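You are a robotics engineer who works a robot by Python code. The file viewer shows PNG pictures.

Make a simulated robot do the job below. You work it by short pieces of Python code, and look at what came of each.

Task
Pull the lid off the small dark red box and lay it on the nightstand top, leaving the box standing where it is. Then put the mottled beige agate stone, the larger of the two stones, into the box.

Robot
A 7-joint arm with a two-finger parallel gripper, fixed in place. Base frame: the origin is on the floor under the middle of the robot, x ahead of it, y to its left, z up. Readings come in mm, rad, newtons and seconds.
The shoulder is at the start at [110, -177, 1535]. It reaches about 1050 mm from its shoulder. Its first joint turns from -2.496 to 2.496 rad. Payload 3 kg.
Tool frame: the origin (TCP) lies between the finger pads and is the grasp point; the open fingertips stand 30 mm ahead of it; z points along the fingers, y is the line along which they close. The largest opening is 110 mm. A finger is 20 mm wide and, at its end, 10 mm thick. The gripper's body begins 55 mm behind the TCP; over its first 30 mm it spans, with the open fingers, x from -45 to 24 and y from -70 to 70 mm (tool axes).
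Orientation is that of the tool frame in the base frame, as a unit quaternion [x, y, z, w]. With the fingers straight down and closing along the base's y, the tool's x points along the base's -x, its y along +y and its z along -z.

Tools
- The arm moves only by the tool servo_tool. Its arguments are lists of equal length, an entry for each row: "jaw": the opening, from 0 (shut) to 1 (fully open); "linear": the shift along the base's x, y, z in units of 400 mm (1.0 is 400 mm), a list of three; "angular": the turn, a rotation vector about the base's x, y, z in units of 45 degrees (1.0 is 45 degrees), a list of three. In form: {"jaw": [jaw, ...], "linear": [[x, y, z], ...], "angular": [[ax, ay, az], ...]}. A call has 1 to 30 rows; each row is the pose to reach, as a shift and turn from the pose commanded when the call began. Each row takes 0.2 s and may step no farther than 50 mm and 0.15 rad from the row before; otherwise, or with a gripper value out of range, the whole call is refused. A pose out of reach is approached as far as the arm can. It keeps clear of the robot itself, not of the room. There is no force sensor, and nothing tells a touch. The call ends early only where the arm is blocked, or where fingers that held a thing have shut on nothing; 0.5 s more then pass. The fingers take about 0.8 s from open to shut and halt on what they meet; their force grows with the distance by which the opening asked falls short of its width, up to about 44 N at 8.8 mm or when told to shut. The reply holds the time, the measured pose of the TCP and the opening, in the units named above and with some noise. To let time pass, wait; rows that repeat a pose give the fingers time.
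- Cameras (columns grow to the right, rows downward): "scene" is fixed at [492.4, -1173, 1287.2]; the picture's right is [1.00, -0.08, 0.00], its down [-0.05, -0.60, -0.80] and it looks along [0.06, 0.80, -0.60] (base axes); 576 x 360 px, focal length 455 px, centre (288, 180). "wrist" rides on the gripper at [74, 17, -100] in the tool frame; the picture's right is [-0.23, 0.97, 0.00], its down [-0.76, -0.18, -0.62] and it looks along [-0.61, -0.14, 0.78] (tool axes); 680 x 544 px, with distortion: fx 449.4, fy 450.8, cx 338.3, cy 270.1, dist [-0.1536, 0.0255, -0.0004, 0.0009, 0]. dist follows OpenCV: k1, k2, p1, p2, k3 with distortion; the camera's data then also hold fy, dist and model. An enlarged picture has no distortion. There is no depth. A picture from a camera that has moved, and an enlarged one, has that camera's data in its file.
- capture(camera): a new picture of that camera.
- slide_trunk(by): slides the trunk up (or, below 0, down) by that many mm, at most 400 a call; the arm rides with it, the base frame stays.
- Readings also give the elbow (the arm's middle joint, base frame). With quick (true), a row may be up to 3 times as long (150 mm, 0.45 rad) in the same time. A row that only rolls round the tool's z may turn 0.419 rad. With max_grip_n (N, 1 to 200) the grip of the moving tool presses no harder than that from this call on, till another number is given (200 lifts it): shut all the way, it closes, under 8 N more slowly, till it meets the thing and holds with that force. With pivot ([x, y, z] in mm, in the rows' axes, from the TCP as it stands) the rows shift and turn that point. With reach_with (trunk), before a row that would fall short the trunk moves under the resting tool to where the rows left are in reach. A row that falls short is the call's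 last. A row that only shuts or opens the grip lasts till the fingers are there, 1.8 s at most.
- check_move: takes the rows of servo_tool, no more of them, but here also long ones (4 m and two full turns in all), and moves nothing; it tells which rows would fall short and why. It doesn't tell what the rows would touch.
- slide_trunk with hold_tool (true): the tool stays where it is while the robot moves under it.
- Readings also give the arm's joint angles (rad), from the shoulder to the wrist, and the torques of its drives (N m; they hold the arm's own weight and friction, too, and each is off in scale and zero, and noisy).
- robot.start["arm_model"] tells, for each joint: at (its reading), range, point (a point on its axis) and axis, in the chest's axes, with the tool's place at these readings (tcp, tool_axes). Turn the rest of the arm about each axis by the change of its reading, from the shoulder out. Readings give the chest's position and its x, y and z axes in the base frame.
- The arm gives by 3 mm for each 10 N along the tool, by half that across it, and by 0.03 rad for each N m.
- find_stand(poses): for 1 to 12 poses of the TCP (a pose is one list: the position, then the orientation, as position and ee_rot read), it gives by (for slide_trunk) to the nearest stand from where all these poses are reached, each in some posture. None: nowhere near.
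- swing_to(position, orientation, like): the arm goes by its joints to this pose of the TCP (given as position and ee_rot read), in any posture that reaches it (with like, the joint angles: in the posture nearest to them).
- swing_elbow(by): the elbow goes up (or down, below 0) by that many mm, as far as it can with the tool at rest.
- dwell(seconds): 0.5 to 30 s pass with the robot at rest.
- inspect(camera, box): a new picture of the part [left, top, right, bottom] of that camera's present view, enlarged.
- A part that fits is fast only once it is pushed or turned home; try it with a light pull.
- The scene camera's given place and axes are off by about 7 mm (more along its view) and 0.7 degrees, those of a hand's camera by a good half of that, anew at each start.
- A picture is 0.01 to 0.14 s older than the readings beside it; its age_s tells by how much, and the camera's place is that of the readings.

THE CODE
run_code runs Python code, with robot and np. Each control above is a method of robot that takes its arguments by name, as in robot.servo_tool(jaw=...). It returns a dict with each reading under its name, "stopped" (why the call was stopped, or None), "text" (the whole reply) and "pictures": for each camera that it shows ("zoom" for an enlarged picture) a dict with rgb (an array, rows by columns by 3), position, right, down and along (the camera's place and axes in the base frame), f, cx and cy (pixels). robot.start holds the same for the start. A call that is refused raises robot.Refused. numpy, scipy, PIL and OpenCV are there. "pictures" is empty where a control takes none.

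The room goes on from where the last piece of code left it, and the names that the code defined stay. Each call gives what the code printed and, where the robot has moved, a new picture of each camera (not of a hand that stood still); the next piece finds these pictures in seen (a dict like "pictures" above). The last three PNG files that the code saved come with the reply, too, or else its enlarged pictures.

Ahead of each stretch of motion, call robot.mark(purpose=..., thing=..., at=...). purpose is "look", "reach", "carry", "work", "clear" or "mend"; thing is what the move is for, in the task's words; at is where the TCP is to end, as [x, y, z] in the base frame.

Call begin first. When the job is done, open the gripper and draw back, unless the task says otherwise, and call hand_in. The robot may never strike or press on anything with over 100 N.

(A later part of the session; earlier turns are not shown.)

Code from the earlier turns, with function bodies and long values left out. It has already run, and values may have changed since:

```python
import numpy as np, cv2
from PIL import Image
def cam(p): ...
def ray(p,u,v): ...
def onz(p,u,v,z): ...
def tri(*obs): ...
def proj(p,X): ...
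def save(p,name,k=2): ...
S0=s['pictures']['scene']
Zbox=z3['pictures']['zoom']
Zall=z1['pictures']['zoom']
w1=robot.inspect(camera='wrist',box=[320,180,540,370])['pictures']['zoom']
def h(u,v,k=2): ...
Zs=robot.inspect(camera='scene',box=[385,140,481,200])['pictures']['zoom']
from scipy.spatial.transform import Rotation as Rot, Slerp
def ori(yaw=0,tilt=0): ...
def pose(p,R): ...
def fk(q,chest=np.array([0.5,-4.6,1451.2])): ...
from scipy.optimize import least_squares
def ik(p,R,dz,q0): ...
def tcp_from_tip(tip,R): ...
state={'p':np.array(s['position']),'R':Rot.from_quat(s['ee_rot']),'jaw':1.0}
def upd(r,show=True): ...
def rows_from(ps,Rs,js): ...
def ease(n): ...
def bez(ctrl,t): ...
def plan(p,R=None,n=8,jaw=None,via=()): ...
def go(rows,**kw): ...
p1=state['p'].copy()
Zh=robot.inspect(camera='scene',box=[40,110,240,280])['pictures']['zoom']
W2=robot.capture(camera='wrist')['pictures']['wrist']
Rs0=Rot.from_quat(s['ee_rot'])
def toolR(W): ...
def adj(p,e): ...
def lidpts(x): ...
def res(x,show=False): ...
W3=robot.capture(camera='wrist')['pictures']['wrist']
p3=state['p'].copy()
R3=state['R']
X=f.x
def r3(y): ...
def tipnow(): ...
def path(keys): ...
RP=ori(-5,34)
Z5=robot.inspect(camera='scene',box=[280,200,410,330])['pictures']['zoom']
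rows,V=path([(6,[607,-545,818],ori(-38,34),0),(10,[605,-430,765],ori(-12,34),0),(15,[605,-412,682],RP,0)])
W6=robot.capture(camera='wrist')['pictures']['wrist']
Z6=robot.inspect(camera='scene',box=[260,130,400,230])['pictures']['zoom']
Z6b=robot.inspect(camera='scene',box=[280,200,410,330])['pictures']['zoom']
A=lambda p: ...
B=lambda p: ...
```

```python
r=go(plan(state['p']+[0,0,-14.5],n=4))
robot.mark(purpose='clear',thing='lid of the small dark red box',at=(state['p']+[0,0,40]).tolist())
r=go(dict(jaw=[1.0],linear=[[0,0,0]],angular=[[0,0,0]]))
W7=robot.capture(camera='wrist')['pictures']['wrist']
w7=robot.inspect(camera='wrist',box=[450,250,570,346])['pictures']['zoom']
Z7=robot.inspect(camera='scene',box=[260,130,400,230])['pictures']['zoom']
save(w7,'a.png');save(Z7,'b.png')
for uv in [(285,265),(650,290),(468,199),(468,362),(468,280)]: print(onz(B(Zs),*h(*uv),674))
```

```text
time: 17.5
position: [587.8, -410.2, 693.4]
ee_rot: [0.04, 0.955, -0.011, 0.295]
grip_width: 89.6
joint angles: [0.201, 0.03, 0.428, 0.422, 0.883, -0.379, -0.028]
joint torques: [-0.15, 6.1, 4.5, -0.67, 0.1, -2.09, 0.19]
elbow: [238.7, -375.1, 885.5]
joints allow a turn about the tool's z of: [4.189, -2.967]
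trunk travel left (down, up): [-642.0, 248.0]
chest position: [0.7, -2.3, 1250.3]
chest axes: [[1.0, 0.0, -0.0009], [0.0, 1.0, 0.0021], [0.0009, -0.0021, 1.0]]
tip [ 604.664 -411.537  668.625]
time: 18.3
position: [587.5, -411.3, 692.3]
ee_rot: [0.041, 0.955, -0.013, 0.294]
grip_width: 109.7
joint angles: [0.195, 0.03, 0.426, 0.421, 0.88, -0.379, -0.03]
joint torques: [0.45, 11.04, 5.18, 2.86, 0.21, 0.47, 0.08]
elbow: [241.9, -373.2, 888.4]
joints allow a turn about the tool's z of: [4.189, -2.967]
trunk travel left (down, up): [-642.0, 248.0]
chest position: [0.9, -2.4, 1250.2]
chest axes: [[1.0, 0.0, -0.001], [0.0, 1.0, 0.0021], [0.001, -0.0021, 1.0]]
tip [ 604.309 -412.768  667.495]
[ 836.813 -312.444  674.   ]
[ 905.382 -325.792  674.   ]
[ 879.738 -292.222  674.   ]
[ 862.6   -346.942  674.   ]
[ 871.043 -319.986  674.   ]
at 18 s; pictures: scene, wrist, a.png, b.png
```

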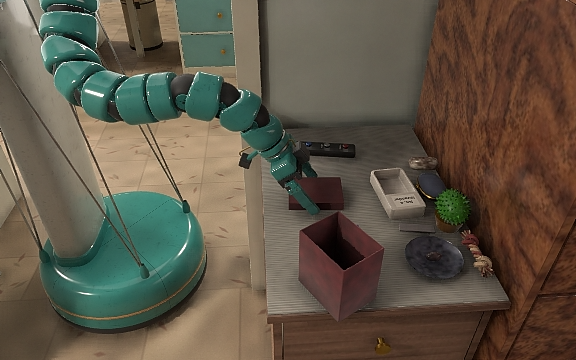

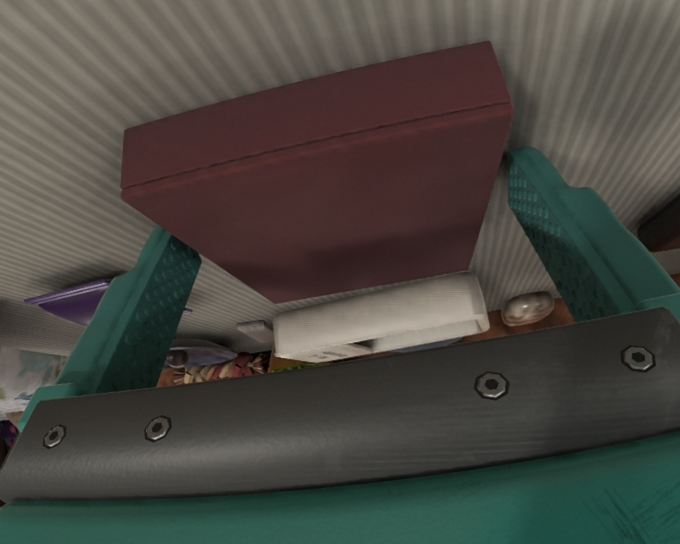

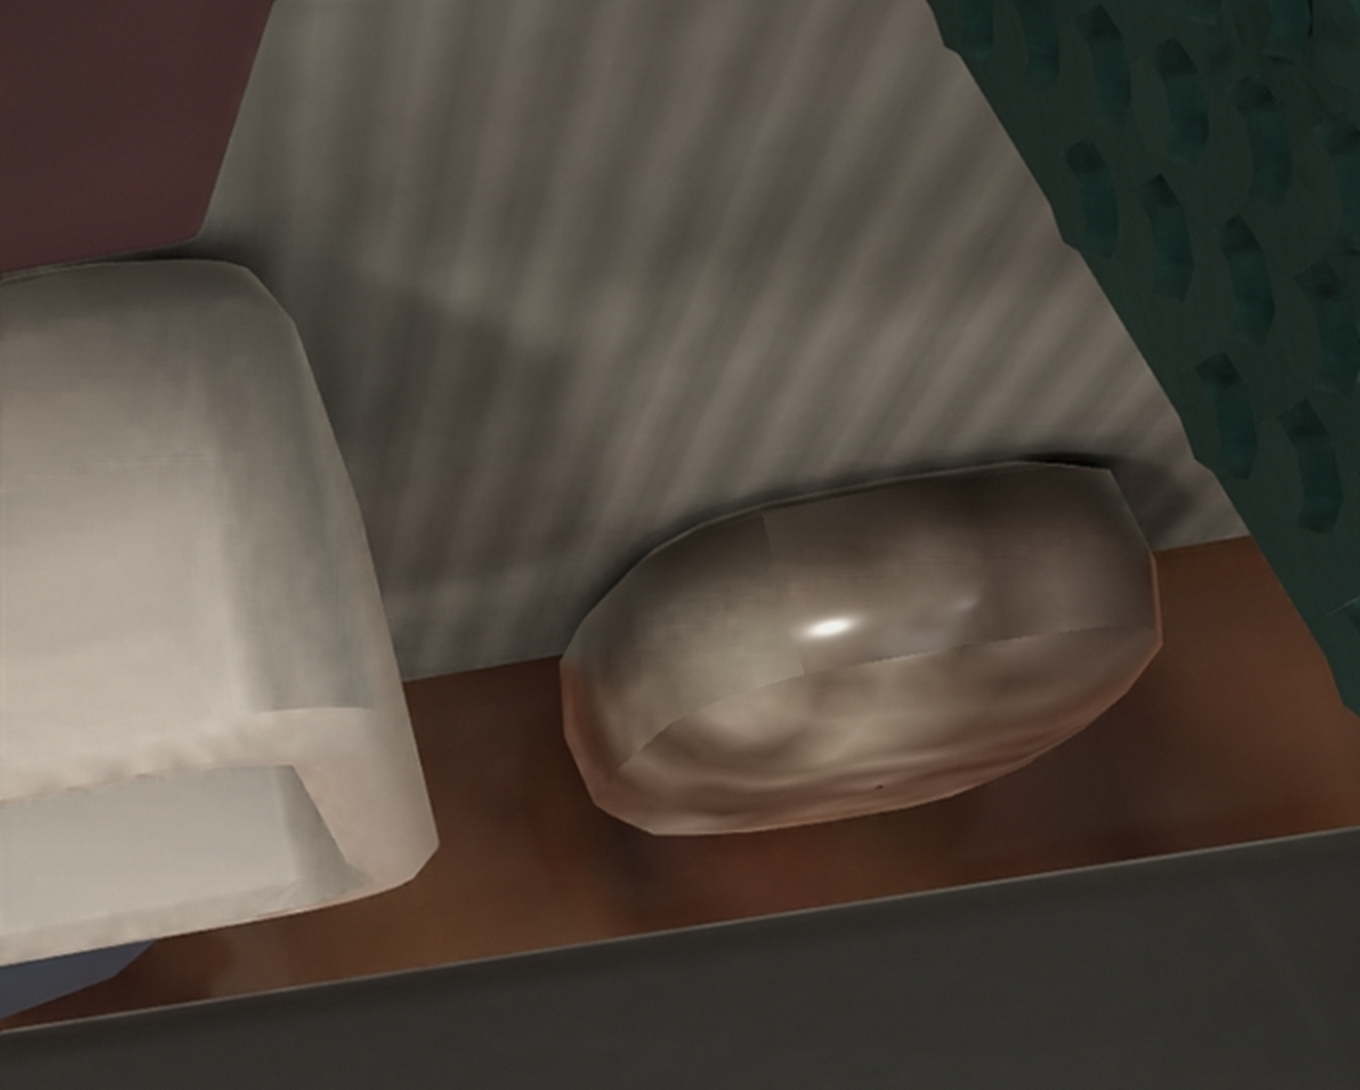

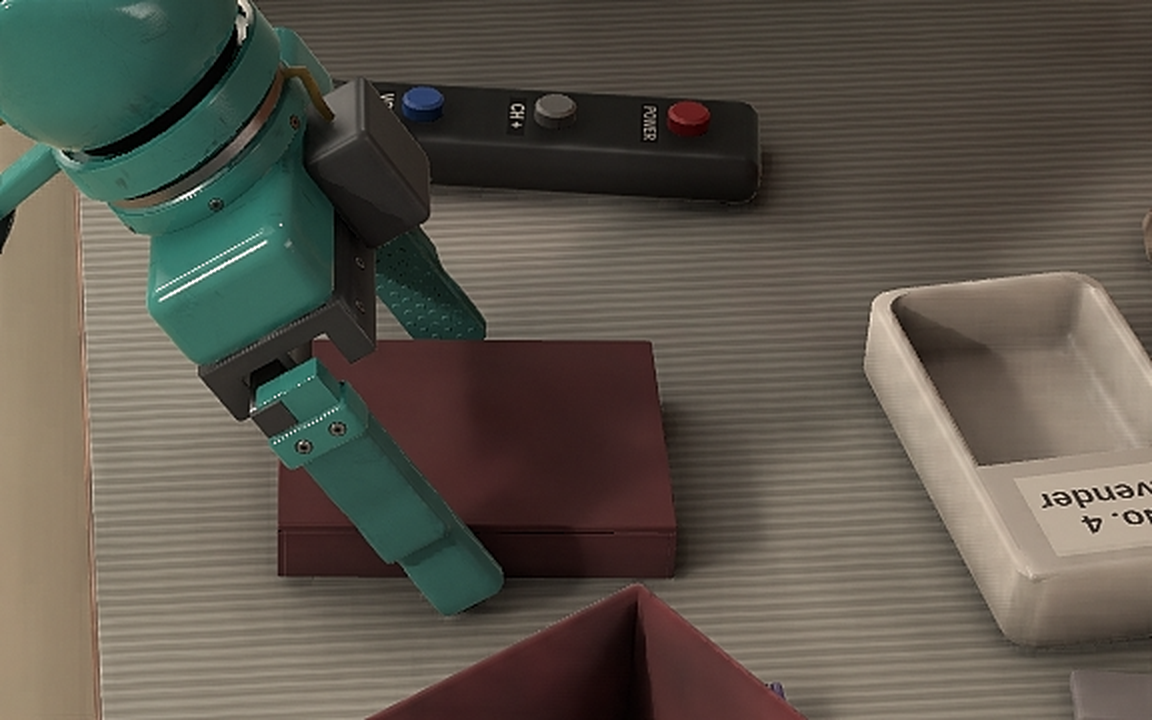

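```python
from scipy.spatial import ConvexHull
th,ph=np.meshgrid(np.linspace(0,2*np.pi,72,endpoint=False),np.linspace(-np.pi/2,np.pi/2,31))
sp=lambda x,e:np.sign(x)*np.abs(x)**e
def stonepts(y):
    cx,cy,cz,a,b,c,yaw,e1,e2=y[:9]
    Q=np.stack([a*sp(np.cos(ph),e1)*sp(np.cos(th),e2),b*sp(np.cos(ph),e1)*sp(np.sin(th),e2),c*sp(np.sin(ph),e1)],-1).reshape(-1,3)
    return Rot.from_euler('z',yaw).apply(Q)+[cx,cy,cz]
dirs=np.stack([np.cos(np.linspace(0,2*np.pi,24,endpoint=False)),np.sin(np.linspace(0,2*np.pi,24,endpoint=False))])
sil=[(B(Zs),np.array([(285,255),(297,230),(318,212),(360,202),(440,198),(520,199),(570,205),(615,225),(640,255),(650,290),(646,322),(630,346),(605,357),(540,363),(440,363),(370,358),(325,346),(300,320),(289,290)])/2),
(A(w7),np.array([(560,662),(580,620),(650,552),(700,524),(765,503),(900,478),(1030,462),(1110,468),(1155,555),(1162,645),(1125,695),(1030,762),(950,797),(820,822),(720,834),(655,834),(597,805),(565,737)])/2)]
def rs(y):
    Q=stonepts(y);r=[]
    for i,(p,S) in enumerate(sil):
        k=np.linalg.norm(y[:3]-p['position'])/p['f'];off=y[9+2*i:11+2*i]
        r+=list((((proj(p,Q)+off/k)@dirs).max(0)-(S@dirs).max(0))*k)+list(off/3)
    return np.r_[r,(y[7:9]-.65)/.3]
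g=least_squares(rs,np.r_[871,-320,674,32,20,11,0,.65,.65,0,0,0,0]);print(g.x,np.degrees(g.x[6]),g.cost)
print('dot',tri((B(Zs),*h(476,236)),(A(w7),*h(879,787))))
print('soap top corner',tri((B(Zs),*h(200,360)),(A(w7),*h(372,880))),tri((B(Z7),*h(890,296)),(A(w7),*h(292,765))))
for uv in [(430,412),(480,395),(560,397),(620,420)]: print('purse',onz(B(Zs),*h(*uv),685),onz(B(Zs),*h(*uv),692))
for uv in [(880,290),(1060,271),(1095,280)]: print('soap',onz(B(Z7),*h(*uv),697))
print('remote',onz(B(Z7),*h(755,200),663),onz(B(Z7),*h(755,103),682))
# rail corners, camera housing in tool frame
def intool(p,pp,R,uv,ax,val):
    o,d=ray(p,*uv);o=R.inv().apply(o-pp);d=R.inv().apply(d);return o+d*(val-o[ax])/d[ax]
print('rail',intool(A(W3),p3,R3,h(78,803),0,22),intool(A(W3),p3,R3,h(1335,617),0,22))
for uv in [(283,190),(338,238),(350,125),(385,205)]: print('cam',intool(B(Zh),p1,Rs0,h(*uv),1,5),intool(B(Zh),p1,Rs0,h(*uv),1,17))
```

```text
[ 872.974 -315.298  670.729   34.1     19.658   10.343   -0.08     0.572
    0.598   -0.108    0.378    0.382    0.027] -4.595997459952995 1.697712180468692
dot (array([ 872.774, -315.227,  681.375]), [0.2, 0.2])
soap top corner (array([ 804.403, -360.721,  689.546]), [1.9, 1.9]) (array([ 738.771, -367.246,  692.508]), [0.3, 0.3])
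purse [ 844.    -376.962  685.   ] [ 839.891 -386.265  692.   ]
purse [ 854.916 -372.341  685.   ] [ 850.68  -381.698  692.   ]
purse [ 869.588 -373.995  685.   ] [ 865.18  -383.333  692.   ]
purse [ 878.353 -381.863  685.   ] [ 873.843 -391.108  692.   ]
soap [ 734.392 -370.576  697.   ]
soap [ 792.12  -364.487  697.   ]
soap [ 801.632 -369.951  697.   ]
remote [ 717.596 -269.785  663.   ] [ 721.686 -239.049  682.   ]
rail [ 22.   -56.02 -56.18] [ 22.     54.764 -57.35 ]
cam [  93.014    5.    -121.455] [  98.809   17.    -113.733]
cam [  81.718    5.    -103.339] [ 87.241  17.    -95.18 ]
cam [  67.782    5.    -143.119] [  72.97   17.   -135.92]
cam [  64.853    5.    -114.675] [  69.97   17.   -106.79]
at 18 s; pictures: none, as the robot has not moved
```

```python
RS=ori(-4.6,45);tipS=np.array([867,-314.8,673.])
Cb=np.array([611.2,-665.4]);vb=np.array([np.cos(np.radians(-58.5)),np.sin(np.radians(-58.5))])
def bt(sv,z): return np.r_[Cb+sv*vb,z]
L=[('mid',[770,-310,745],RS),('pre',tipS-50*RS.apply([0,0,1]),RS),('stone',tipS,RS),('up',[825,-320,770],RS),('via',[690,-520,835],ori(-35,36)),('over',bt(-15,825),ori(-58.5,30)),('in22',bt(-4,715),ori(-58.5,22)),('in24',bt(-4,715),ori(-58.5,24)),('in26',bt(-2,717),ori(-58.5,26))]
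for dz in (-200,-420,-450,-480):
    q=np.array(r['joint angles']);print(dz)
    for n,t,R in L:
        q,e,pts=ik(tcp_from_tip(t,R),R,dz,q);print('  ',n,q,round(e,1),pts[3].round(),pts[5].round())
for idx in ([2],[6],[7],[8],[1,2,3,4,5,7],[1,2,3,4,5,8]):
    print(idx,robot.find_stand(poses=[pose(tcp_from_tip(L[i][1],L[i][2]),L[i][2]) for i in idx])['text'])
```

```text
-200
   mid [-0.21   0.145  0.4    0.389  0.589 -0.412  0.27 ] 0.0 [ 398. -318.  921.] [ 611. -297.  904.]
   pre [ 0.     0.266  0.118  0.202  0.228 -0.272 -0.099] 17.7 [ 465. -268.  967.] [ 656. -293.  872.]
   stone [-0.026  0.253  0.115  0.203  0.169 -0.244 -0.035] 63.1 [ 461. -258.  954.] [ 648. -283.  852.]
   up [ 0.013  0.252  0.145  0.296  0.265 -0.39  -0.048] 0.0 [ 455. -284.  957.] [ 666. -307.  929.]
   via [ 0.257  0.224  0.226  0.445  0.258 -0.615  0.329] 0.0 [ 388. -391.  942.] [ 582. -444. 1017.]
   over [ 0.392  0.263  0.242  0.365  0.164 -0.6    0.436] 0.0 [ 370. -439.  978.] [ 545. -557. 1020.]
   in22 [ 0.503  0.299  0.116  0.203  0.012 -0.431  0.361] 25.4 [ 390. -434. 1000.] [ 540. -569.  925.]
   in24 [ 0.497  0.297  0.116  0.203 -0.002 -0.423  0.372] 21.1 [ 391. -432.  997.] [ 540. -567.  922.]
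   in26 [ 0.493  0.296  0.115  0.203 -0.017 -0.415  0.381] 17.9 [ 392. -430.  996.] [ 541. -566.  920.]
-420
   mid [-0.203  0.26   0.561  0.448  0.94  -0.573  0.381] 0.0 [ 420. -357.  826.] [ 611. -297.  904.]
   pre [-0.25   0.295  0.427  0.341  0.619 -0.509  0.092] 0.0 [ 464. -299.  819.] [ 673. -299.  867.]
   stone [-0.046  0.37   0.166  0.214  0.244 -0.4   -0.106] 0.1 [ 497. -270.  853.] [ 708. -302.  832.]
   up [-0.046  0.335  0.256  0.394  0.422 -0.599  0.074] 0.0 [ 478. -307.  826.] [ 666. -307.  929.]
   via [-0.077  0.367  0.565  0.37   0.65  -0.681  0.28 ] 0.0 [ 407. -394.  903.] [ 582. -444. 1017.]
   over [ 0.13   0.42   0.436  0.299  0.204 -0.676  0.247] 0.0 [ 403. -426.  926.] [ 545. -557. 1020.]
   in22 [ 0.393  0.415  0.212  0.226  0.042 -0.602  0.267] 0.1 [ 411. -442.  903.] [ 565. -590.  924.]
   in24 [ 0.333  0.385  0.275  0.271  0.131 -0.626  0.287] 0.0 [ 405. -443.  878.] [ 561. -584.  921.]
   in26 [ 0.315  0.371  0.299  0.293  0.168 -0.633  0.307] 0.0 [ 401. -444.  866.] [ 559. -580.  919.]
-450
   mid [-0.213  0.283  0.569  0.443  0.957 -0.592  0.36 ] 0.0 [ 425. -355.  815.] [ 611. -297.  904.]
   pre [-0.259  0.313  0.437  0.342  0.624 -0.529  0.084] 0.0 [ 467. -299.  807.] [ 673. -299.  867.]
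   stone [-0.115  0.372  0.229  0.236  0.307 -0.437 -0.095] 0.0 [ 496. -270.  830.] [ 708. -302.  832.]
   up [-0.153  0.355  0.358  0.371  0.535 -0.595  0.073] 0.0 [ 477. -307.  829.] [ 666. -307.  929.]
   via [-0.155  0.402  0.582  0.339  0.554 -0.681  0.178] 0.0 [ 416. -374.  900.] [ 582. -444. 1017.]
   over [ 0.14   0.46   0.392  0.276  0.073 -0.673  0.191] 0.0 [ 411. -417.  926.] [ 545. -557. 1020.]
   in22 [ 0.449  0.443  0.159  0.213 -0.027 -0.608  0.264] 0.1 [ 411. -442.  899.] [ 565. -590.  924.]
   in24 [ 0.411  0.405  0.204  0.279  0.041 -0.651  0.277] 0.0 [ 408. -445.  862.] [ 561. -584.  921.]
   in26 [ 0.403  0.391  0.216  0.304  0.06  -0.661  0.289] 0.0 [ 406. -446.  849.] [ 559. -580.  919.]
-480
   mid [-0.224  0.308  0.571  0.436  0.958 -0.611  0.331] 0.0 [ 430. -351.  802.] [ 611. -297.  904.]
   pre [-0.265  0.335  0.44   0.34   0.613 -0.548  0.067] 0.0 [ 471. -296.  795.] [ 673. -299.  867.]
   stone [-0.136  0.385  0.248  0.244  0.317 -0.46  -0.093] 0.0 [ 497. -270.  815.] [ 708. -302.  832.]
   up [-0.192  0.38   0.382  0.355  0.535 -0.602  0.041] 0.0 [ 479. -301.  824.] [ 666. -307.  929.]
   via [-0.207  0.446  0.562  0.311  0.388 -0.681  0.069] 0.0 [ 427. -354.  898.] [ 582. -444. 1017.]
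   over [ 0.197  0.5    0.317  0.25  -0.063 -0.667  0.162] 0.0 [ 415. -411.  929.] [ 544. -557. 1020.]
   in22 [ 0.503  0.467  0.113  0.204 -0.075 -0.615  0.268] 2.2 [ 408. -442.  893.] [ 563. -588.  923.]
   in24 [ 0.517  0.434  0.105  0.266 -0.075 -0.658  0.27 ] 0.0 [ 410. -445.  858.] [ 561. -584.  921.]
   in26 [ 0.521  0.419  0.102  0.296 -0.082 -0.671  0.269] 0.0 [ 410. -446.  842.] [ 559. -580.  919.]
[2] by: -200.0
[6] by: -100.0
[7] by: -100.0
[8] by: -100.0
[1, 2, 3, 4, 5, 7] by: -200.0
[1, 2, 3, 4, 5, 8] by: -200.0
at 18 s; pictures: scene, wrist
```

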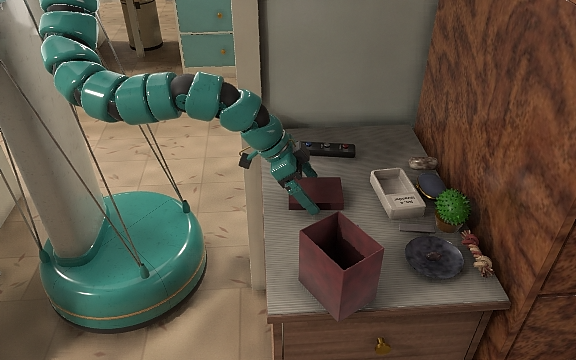

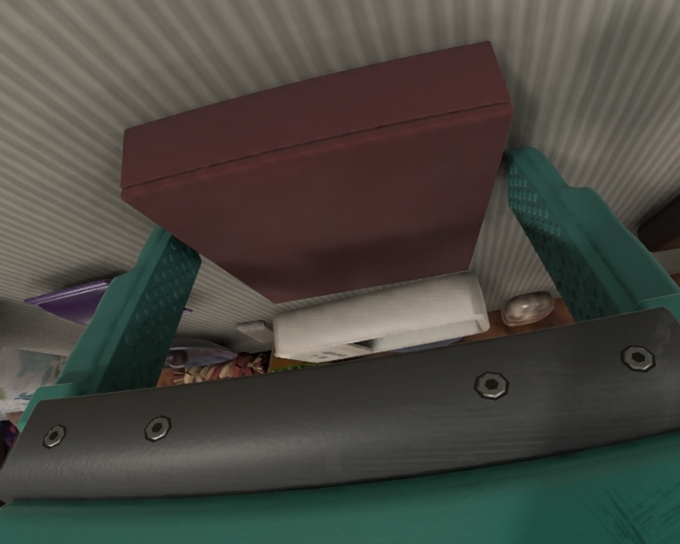

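```python
t0=tipnow();JS=58/110
rows,V=path([(3,t0+[0,0,32],ori(-5,35),1.0),(7,[690,-365,748],ori(-4.8,40),0.8),(12,[805,-310,745],RS,JS)])
c=robot.check_move(**rows)['text'];print(c)
if c.startswith('every'):
    robot.mark(purpose='reach',thing='mottled beige agate stone',at=tcp_from_tip(tipS,RS).tolist())
    r=go(rows)
    r=upd(robot.slide_trunk(by=-230,hold_tool=True))
    W8=robot.capture(camera='wrist')['pictures']['wrist'];p8=state['p'].copy();R8=state['R']
    save(W8,'a.png')
```

```text
max step 34.072214230441205
every row is in reach
time: 21.2
position: [784.2, -306.8, 767.2]
ee_rot: [0.036, 0.924, -0.01, 0.381]
grip_width: 81.6
joint angles: [-0.171, 0.162, 0.337, 0.314, 0.572, -0.34, 0.051]
joint torques: [-0.15, 15.79, 6.07, 4.32, 0.13, 0.7, 0.13]
elbow: [404.4, -287.1, 914.8]
joints allow a turn about the tool's z of: [3.316, -2.967]
trunk travel left (down, up): [-642.0, 248.0]
chest position: [2.5, -1.9, 1250.0]
chest axes: [[1.0, 0.0, -0.0017], [0.0, 1.0, 0.0018], [0.0017, -0.0018, 1.0]]
tip [ 805.294 -308.177  745.913]
time: 25.6
position: [785.4, -307.2, 767.8]
ee_rot: [0.035, 0.924, -0.01, 0.38]
grip_width: 57.6
joint angles: [-0.042, 0.251, 0.394, 0.429, 0.716, -0.552, 0.183]
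joint torques: [-0.57, 15.88, 3.81, 3.06, -0.24, 0.56, 0.03]
elbow: [439.7, -323.3, 810.3]
trunk travel left (down, up): [-412.0, 478.0]
chest position: [1.6, -3.4, 1020.9]
chest axes: [[1.0, 0.0, -0.0019], [0.0, 1.0, 0.0019], [0.0019, -0.0019, 1.0]]
tip [ 806.457 -308.553  746.474]
at 26 s; pictures: scene, wrist, a.png
```

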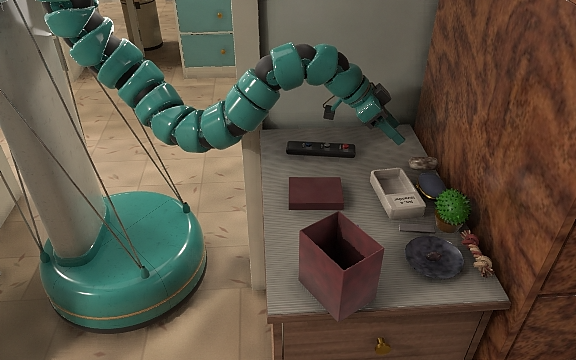

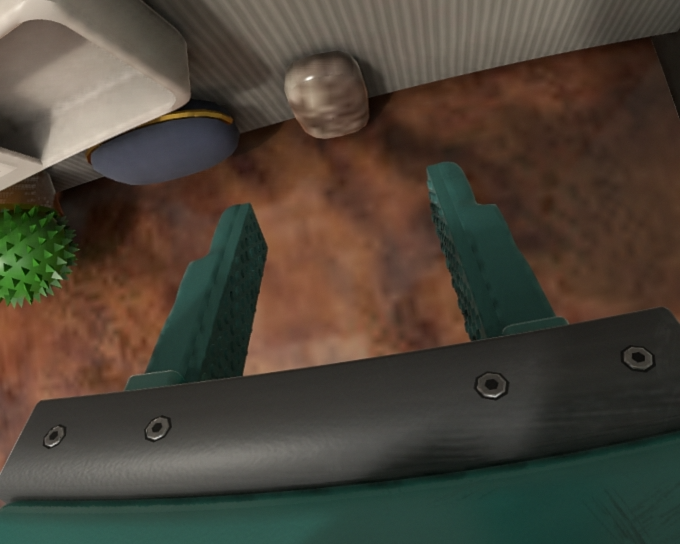

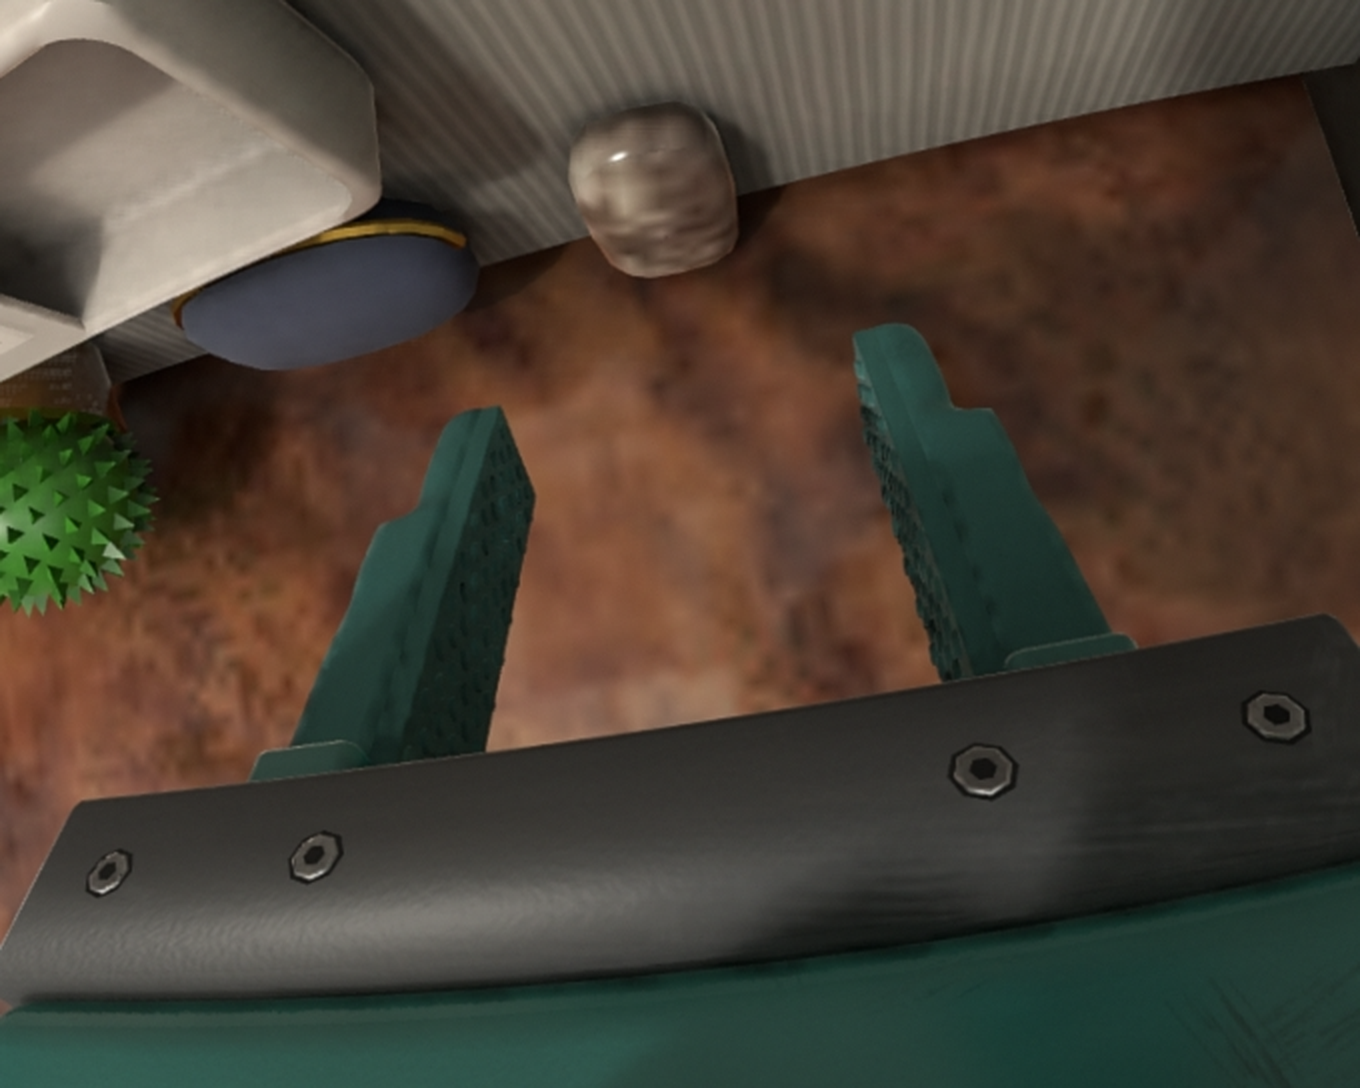

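```python
sil.append((A(W8),np.array([(570,170),(573,150),(590,128),(625,110),(665,101),(700,110),(718,135),(733,180),(738,220),(733,248),(715,262),(680,273),(645,277),(615,266),(592,235),(574,195)])/2))
g=least_squares(rs,np.r_[g.x,0,0]);print(g.x,np.degrees(g.x[6]),g.cost)
for uv in [(590,236),(1300,72),(125,382)]:
    o,d=ray(A(W8),*h(*uv));print(o+d*(900-o[0])/d[0])
print('purse edge',onz(A(W8),*h(479,270),678))
RS=ori(np.degrees(g.x[6]),44)
tipS=np.r_[g.x[:2]-4*np.array([np.cos(g.x[6]),np.sin(g.x[6])]),673]
gS=tcp_from_tip(tipS,RS);print(tipS)
print(robot.check_move(**plan(gS,RS,n=8))['text'])
```

```text
[ 872.93  -315.496  670.552   34.223   19.611   10.416   -0.086    0.572
    0.623   -0.09     0.116    0.672    0.172   -0.394   -0.756] -4.908203378944657 3.563571180582443
[ 900.    -342.77   659.955]
[ 900.    -134.61   660.283]
[ 900.    -521.587  659.528]
purse edge [ 866.67  -365.736  678.   ]
[ 868.945 -315.154  673.   ]
every row is in reach
at 26 s; pictures: scene, wrist
```

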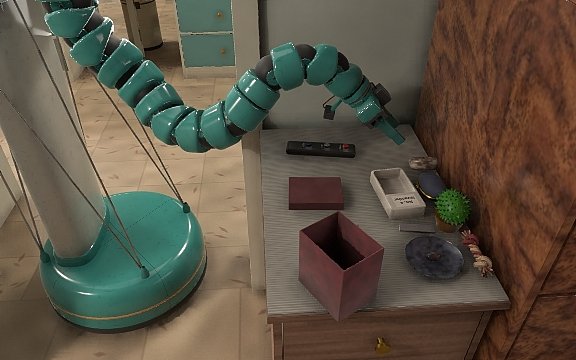

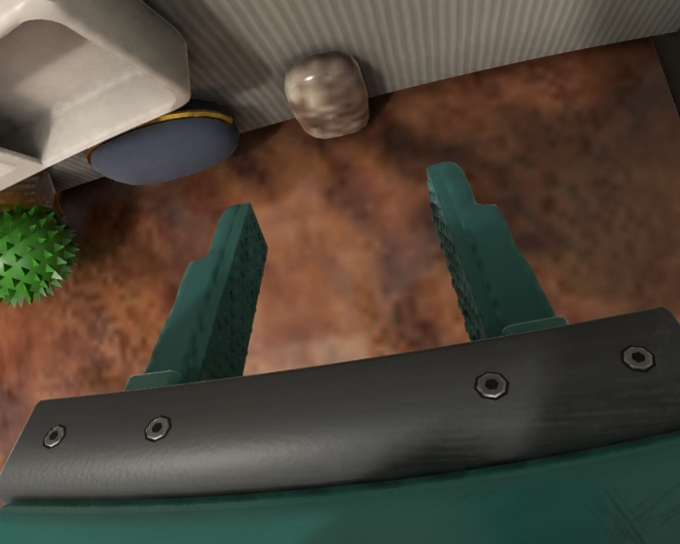

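```python
tipS=np.r_[g.x[:2]-1.5*np.array([np.cos(g.x[6]),np.sin(g.x[6])]),673]
gS=tcp_from_tip(tipS,RS)
r=go(plan(gS,RS,n=8))
W9=robot.capture(camera='wrist')['pictures']['wrist'];p9=state['p'].copy();R9=state['R']
Z9=robot.inspect(camera='scene',box=[325,100,465,200])['pictures']['zoom']
save(W9,'a.png');save(Z9,'b.png')
```

```text
time: 27.5
position: [849.5, -313.5, 693.4]
ee_rot: [0.04, 0.926, -0.018, 0.374]
grip_width: 57.6
joint angles: [-0.211, 0.284, 0.37, 0.29, 0.546, -0.442, -0.017]
joint torques: [-0.02, 16.8, 5.05, 3.81, 0.19, 0.65, 0.09]
elbow: [479.0, -277.2, 791.7]
joints allow a turn about the tool's z of: [3.142, -2.967]
trunk travel left (down, up): [-412.0, 478.0]
chest position: [1.9, -3.3, 1021.0]
chest axes: [[1.0, 0.0, -0.0021], [0.0, 1.0, 0.0017], [0.0021, -0.0017, 1.0]]
tip [ 870.251 -315.399  671.818]
at 28 s; pictures: scene, wrist, a.png, b.png
```

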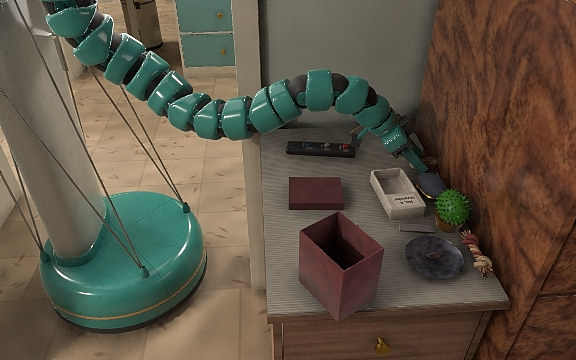

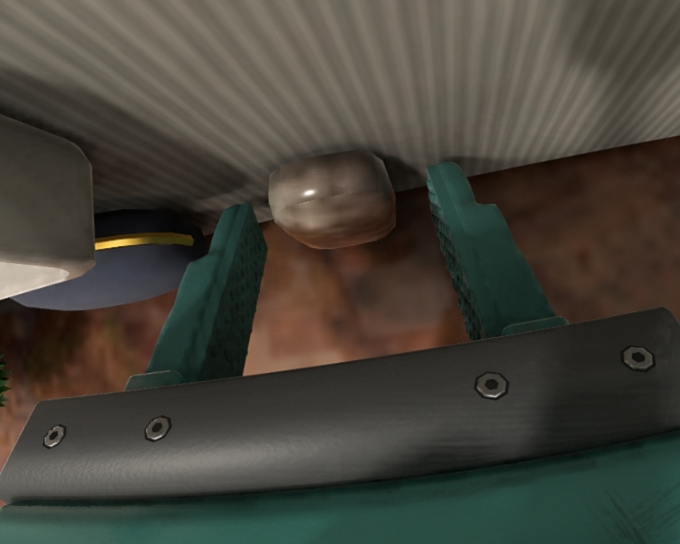

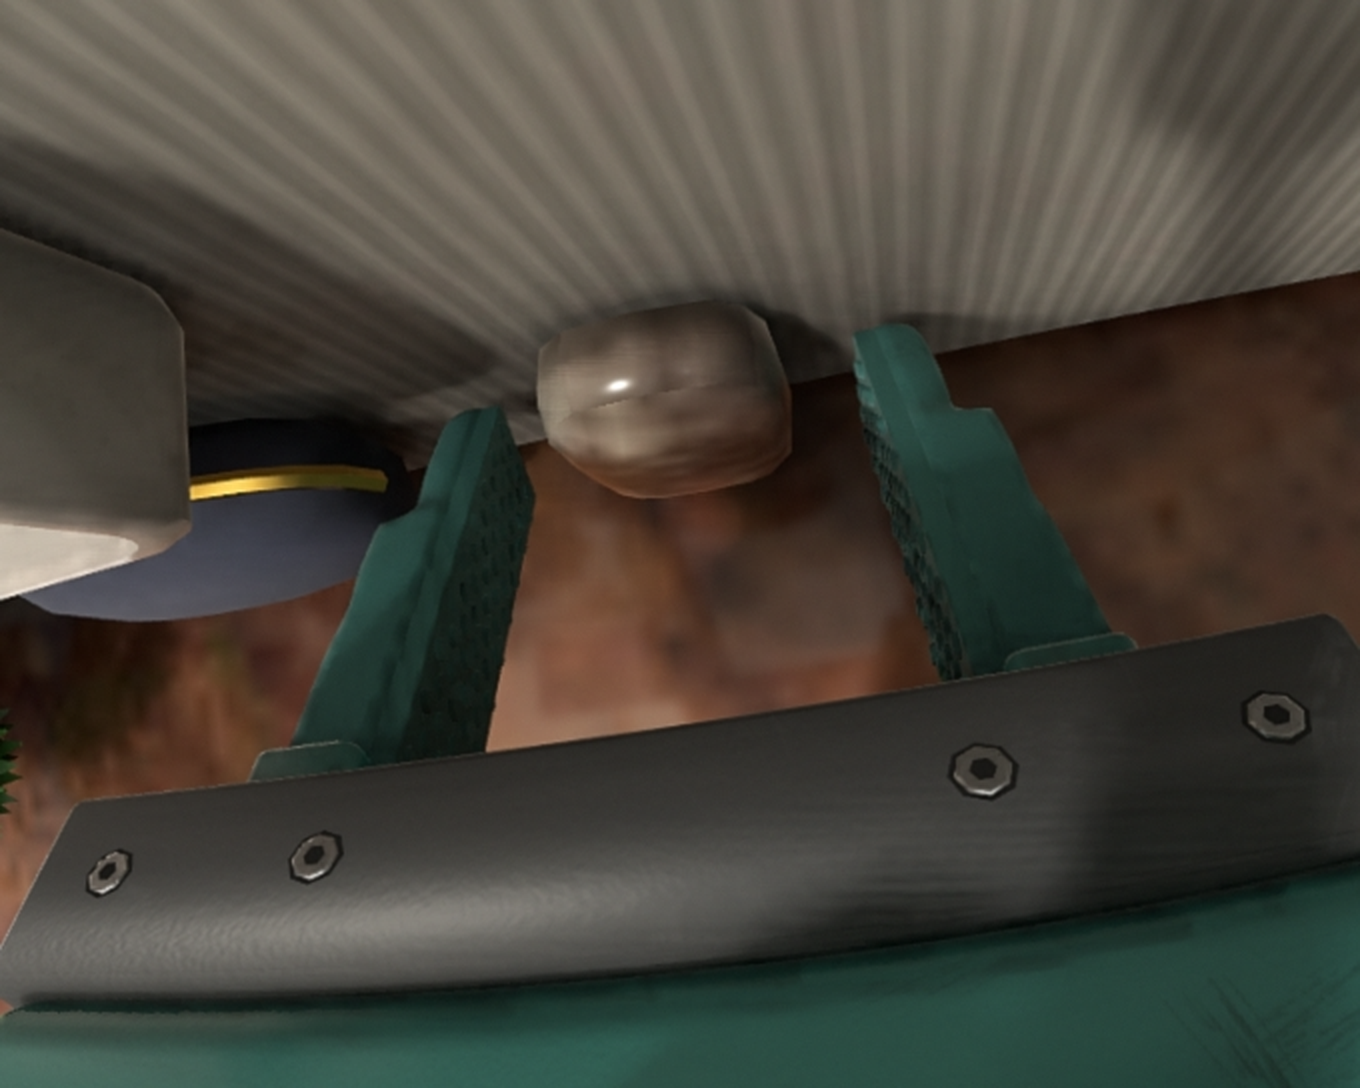

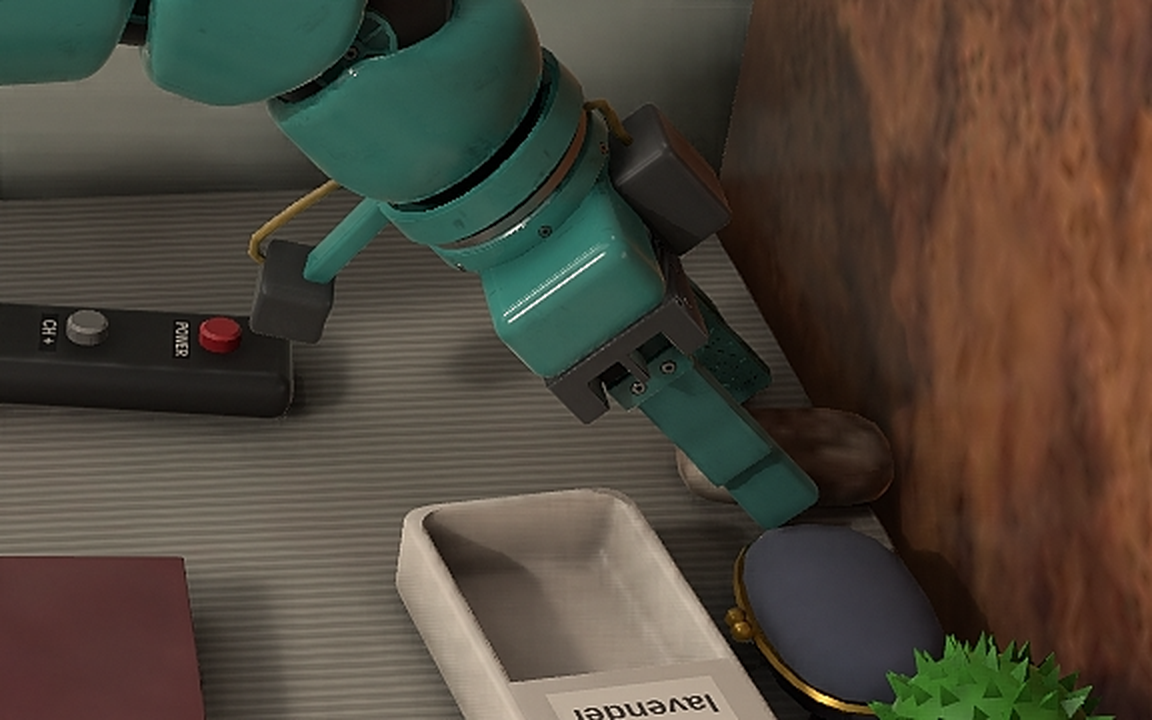

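```python
r=go(dict(jaw=[0.0],linear=[[0,0,0]],angular=[[0,0,0]]),max_grip_n=28)
pS=state['p'].copy();RSg=state['R']
Wg=robot.capture(camera='wrist')['pictures']['wrist']
stone_t=RSg.inv().apply(stonepts(g.x)-pS);print(stone_t.mean(0))
t0=tipnow()
keys=[(4,t0+[-18,0,42],RS,0),(9,[775,-400,795],ori(-20,40),0),(14,[670,-560,828],ori(-42,33),0),(19,bt(-6,822),ori(-58.5,28),0)]
rows,V=path(keys+[(27,bt(-1,718),ori(-58.5,24),0)])
print(robot.check_move(**rows)['text'])
for v in V:
    R=Rot.from_rotvec(v[3:6])*state['R'];p=tcp_from_tip(v[:3],R);Q=R.apply(stone_t)+p
    print(v[:3].round(),'stone low',Q[:,2].min().round(),'along',((Q[:,:2]-Cb)@vb).min().round(),((Q[:,:2]-Cb)@vb).max().round(),'cam',(p+R.apply([87,17,-95])).round())
```

```text
time: 29.1
position: [850.5, -313.2, 692.0]
ee_rot: [0.039, 0.926, -0.016, 0.376]
grip_width: 37.4
joint angles: [-0.208, 0.283, 0.37, 0.293, 0.552, -0.44, -0.014]
joint torques: [0.08, 15.9, 5.43, 2.78, 0.04, 0.23, 0.06]
elbow: [477.9, -277.8, 790.0]
joints allow a turn about the tool's z of: [3.142, -2.967]
trunk travel left (down, up): [-412.0, 478.0]
chest position: [1.8, -3.3, 1021.0]
chest axes: [[1.0, 0.0, -0.002], [0.0, 1.0, 0.0017], [0.002, -0.0017, 1.0]]
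tip [ 871.34  -314.968  670.493]
[-1.209 -0.393 31.093]
max step 42.11178809295929
every row is in reach
[ 870. -315.  675.] stone low 664.0 along -192.0 -133.0 cam [ 722. -285.  704.]
[ 866. -315.  685.] stone low 675.0 along -194.0 -135.0 cam [ 718. -285.  714.]
[ 860. -315.  699.] stone low 688.0 along -197.0 -138.0 cam [ 713. -285.  728.]
[ 853. -315.  712.] stone low 702.0 along -200.0 -142.0 cam [ 706. -285.  742.]
[ 844. -320.  728.] stone low 717.0 along -201.0 -142.0 cam [ 697. -288.  758.]
[ 829. -334.  746.] stone low 736.0 along -197.0 -137.0 cam [ 685. -295.  778.]
[ 812. -354.  765.] stone low 754.0 along -190.0 -128.0 cam [ 671. -306.  800.]
[ 794. -377.  782.] stone low 771.0 along -181.0 -118.0 cam [ 656. -320.  820.]
[ 775. -400.  795.] stone low 784.0 along -172.0 -107.0 cam [ 643. -334.  835.]
[ 755. -427.  804.] stone low 793.0 along -160.0 -94.0 cam [ 628. -352.  847.]
[ 733. -460.  813.] stone low 801.0 along -143.0 -76.0 cam [ 613. -376.  860.]
[ 710. -497.  821.] stone low 808.0 along -125.0 -57.0 cam [ 599. -404.  871.]
[ 688. -531.  826.] stone low 812.0 along -107.0 -38.0 cam [ 586. -430.  880.]
[ 670. -560.  828.] stone low 814.0 along -92.0 -23.0 cam [ 577. -453.  885.]
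[ 654. -586.  828.] stone low 813.0 along -78.0 -10.0 cam [ 569. -473.  888.]
[ 637. -613.  827.] stone low 812.0 along -64.0 4.0 cam [ 562. -495.  890.]
[ 622. -636.  826.] stone low 810.0 along -52.0 16.0 cam [ 556. -514.  891.]
[ 612. -653.  824.] stone low 808.0 along -42.0 25.0 cam [ 553. -529.  892.]
[ 608. -660.  822.] stone low 806.0 along -38.0 29.0 cam [ 552. -536.  892.]
[ 608. -661.  816.] stone low 799.0 along -37.0 30.0 cam [ 552. -538.  887.]
[ 608. -662.  803.] stone low 786.0 along -36.0 31.0 cam [ 553. -539.  876.]
[ 609. -663.  787.] stone low 769.0 along -35.0 32.0 cam [ 554. -541.  861.]
[ 609. -664.  768.] stone low 750.0 along -34.0 32.0 cam [ 555. -542.  844.]
[ 610. -664.  749.] stone low 732.0 along -34.0 33.0 cam [ 556. -543.  826.]
[ 610. -664.  733.] stone low 715.0 along -33.0 33.0 cam [ 556. -544.  811.]
[ 611. -664.  722.] stone low 704.0 along -33.0 34.0 cam [ 557. -544.  801.]
[ 611. -665.  718.] stone low 700.0 along -33.0 34.0 cam [ 557. -545.  797.]
at 29 s; pictures: scene, wrist
```

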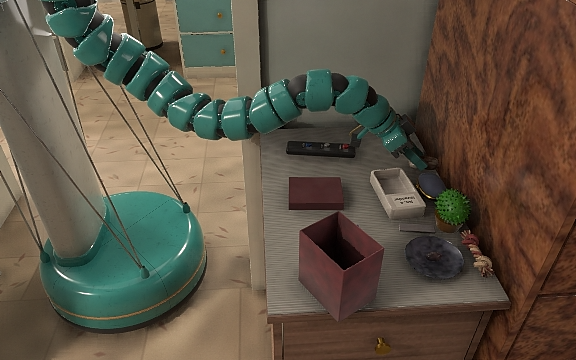

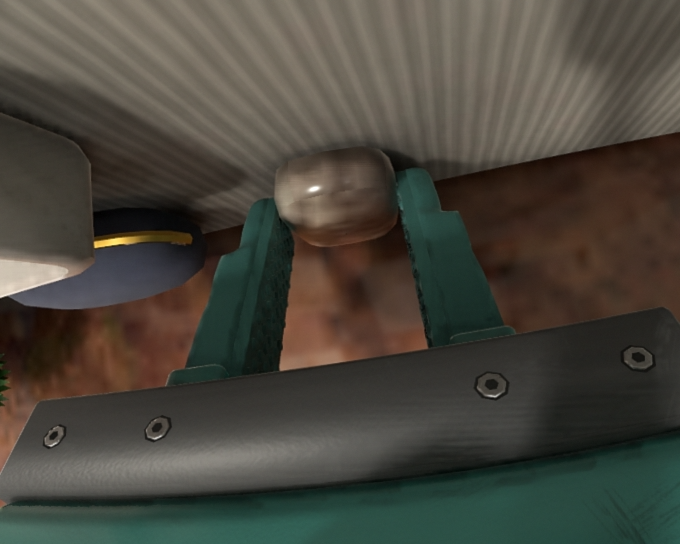

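```python
RB=ori(-58.5,23)
robot.mark(purpose='carry',thing='mottled beige agate stone',at=tcp_from_tip(bt(-1,717),RB).tolist())
rows,V=path([(4,t0+[-18,0,42],RS,0),(10,[775,-400,795],ori(-20,40),0)])
r=go(rows)
W10=robot.capture(camera='wrist')['pictures']['wrist'];p10=state['p'].copy();R10=state['R']
u,v=proj(B(S0),tipnow())[0]
Z10=robot.inspect(camera='scene',box=[int(u-64),int(v-50),int(u+64),int(v+30)])['pictures']['zoom']
def overlay(p,pc,name):
    im=cv2.resize(p['rgb'],None,fx=2,fy=2,interpolation=cv2.INTER_CUBIC)
    U=2*proj(pc,state['R'].apply(stone_t)+state['p'])
    cv2.polylines(im,[U[ConvexHull(U).vertices].astype(np.int32)],True,(255,255,0),1);Image.fromarray(im).save(name)
overlay(Z10,B(Z10),'b.png')
```

```text
max step 31.90855824302022
time: 31.6
position: [754.6, -394.7, 820.8]
ee_rot: [0.163, 0.926, -0.062, 0.336]
grip_width: 37.4
joint angles: [-0.08, 0.302, 0.508, 0.405, 0.742, -0.618, 0.3]
joint torques: [0.15, 17.04, 4.6, 2.3, -0.38, 1.07, 0.09]
elbow: [441.3, -349.0, 868.6]
joints allow a turn about the tool's z of: [2.793, -3.142]
trunk travel left (down, up): [-412.0, 478.0]
chest position: [2.3, -1.8, 1016.3]
chest axes: [[1.0, -0.0002, -0.0021], [0.0002, 1.0, 0.002], [0.0021, -0.002, 1.0]]
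tip [ 772.648 -401.426  797.799]
at 32 s; pictures: scene, wrist, b.png
```

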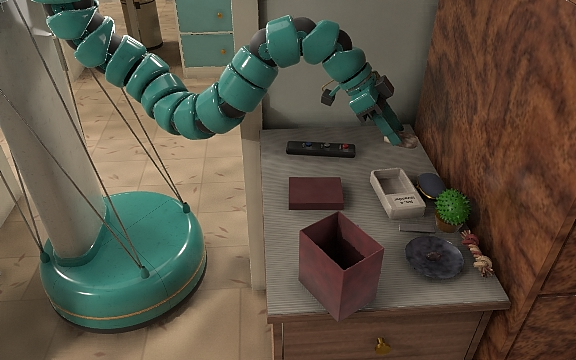

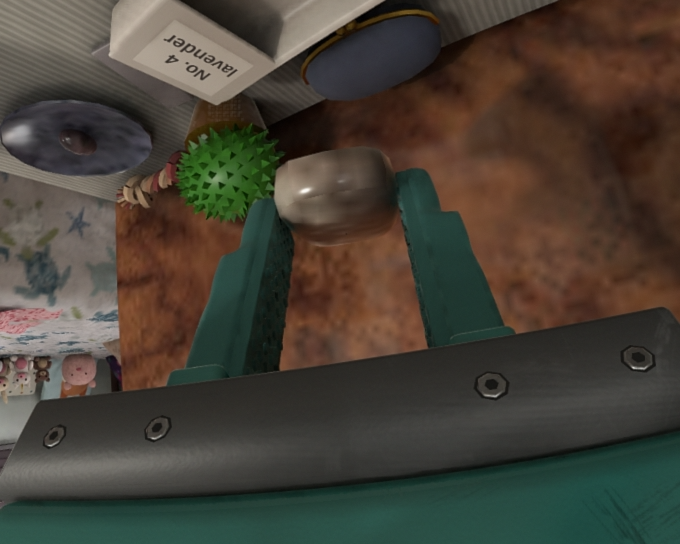

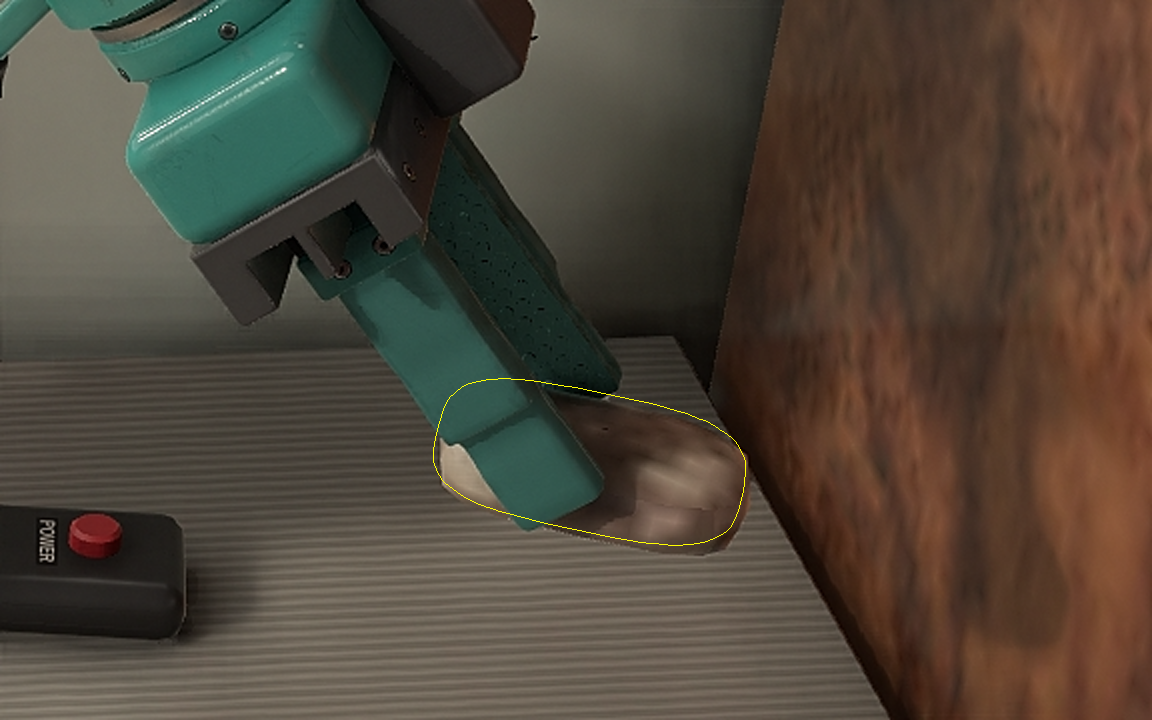

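```python
ub=np.array([-vb[1],vb[0]])
for z in (779,781,783):
    Q=np.array([onz(B(Z6b),*h(*uv),z) for uv in [(325,169),(540,62),(795,267),(570,396)]]);print(z,(Q[:,:2]-Cb)@ub,(Q[:,:2]-Cb)@vb)
keys=[(6,[672,-555,828],ori(-42,33),0),(11,bt(-5,818),ori(-58.5,27),0)]
c=robot.check_move(**path(keys+[(19,bt(-1,716),RB,0)])[0])['text'];print(c)
rows,V=path(keys)
c=robot.check_move(**rows)['text'];print(c)
if c.startswith('every'):
    r=go(rows)
    W11=robot.capture(camera='wrist')['pictures']['wrist'];p11=state['p'].copy();R11=state['R']
    Z11=robot.inspect(camera='scene',box=[260,150,420,290])['pictures']['zoom']
    overlay(Z11,B(Z11),'b.png');overlay(W11,A(W11),'a.png')
```

```text
779 [-39.73   42.069  43.092 -38.919] [-55.767 -55.722  51.75   51.146]
781 [-41.024  40.452  41.471 -40.215] [-54.078 -54.033  53.013  52.411]
783 [-42.317  38.835  39.85  -41.511] [-52.388 -52.344  54.276  53.677]
max step 39.686171751616286
every row is in reach
max step 39.686171751616286
every row is in reach
time: 34.3
position: [604.1, -647.5, 842.7]
ee_rot: [0.477, 0.848, -0.112, 0.203]
grip_width: 37.4
joint angles: [0.065, 0.407, 0.543, 0.286, 0.358, -0.674, 0.222]
joint torques: [-0.53, 15.57, 4.04, 4.51, -0.2, 0.81, 0.11]
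elbow: [415.6, -429.4, 935.1]
joints allow a turn about the tool's z of: [2.793, -3.142]
trunk travel left (down, up): [-412.0, 478.0]
chest position: [1.9, -3.2, 1019.0]
chest axes: [[1.0, 0.0001, -0.0018], [-0.0001, 1.0, 0.0026], [0.0018, -0.0026, 1.0]]
tip [ 611.22  -659.004  815.924]
at 34 s; pictures: scene, wrist, b.png, a.png
```

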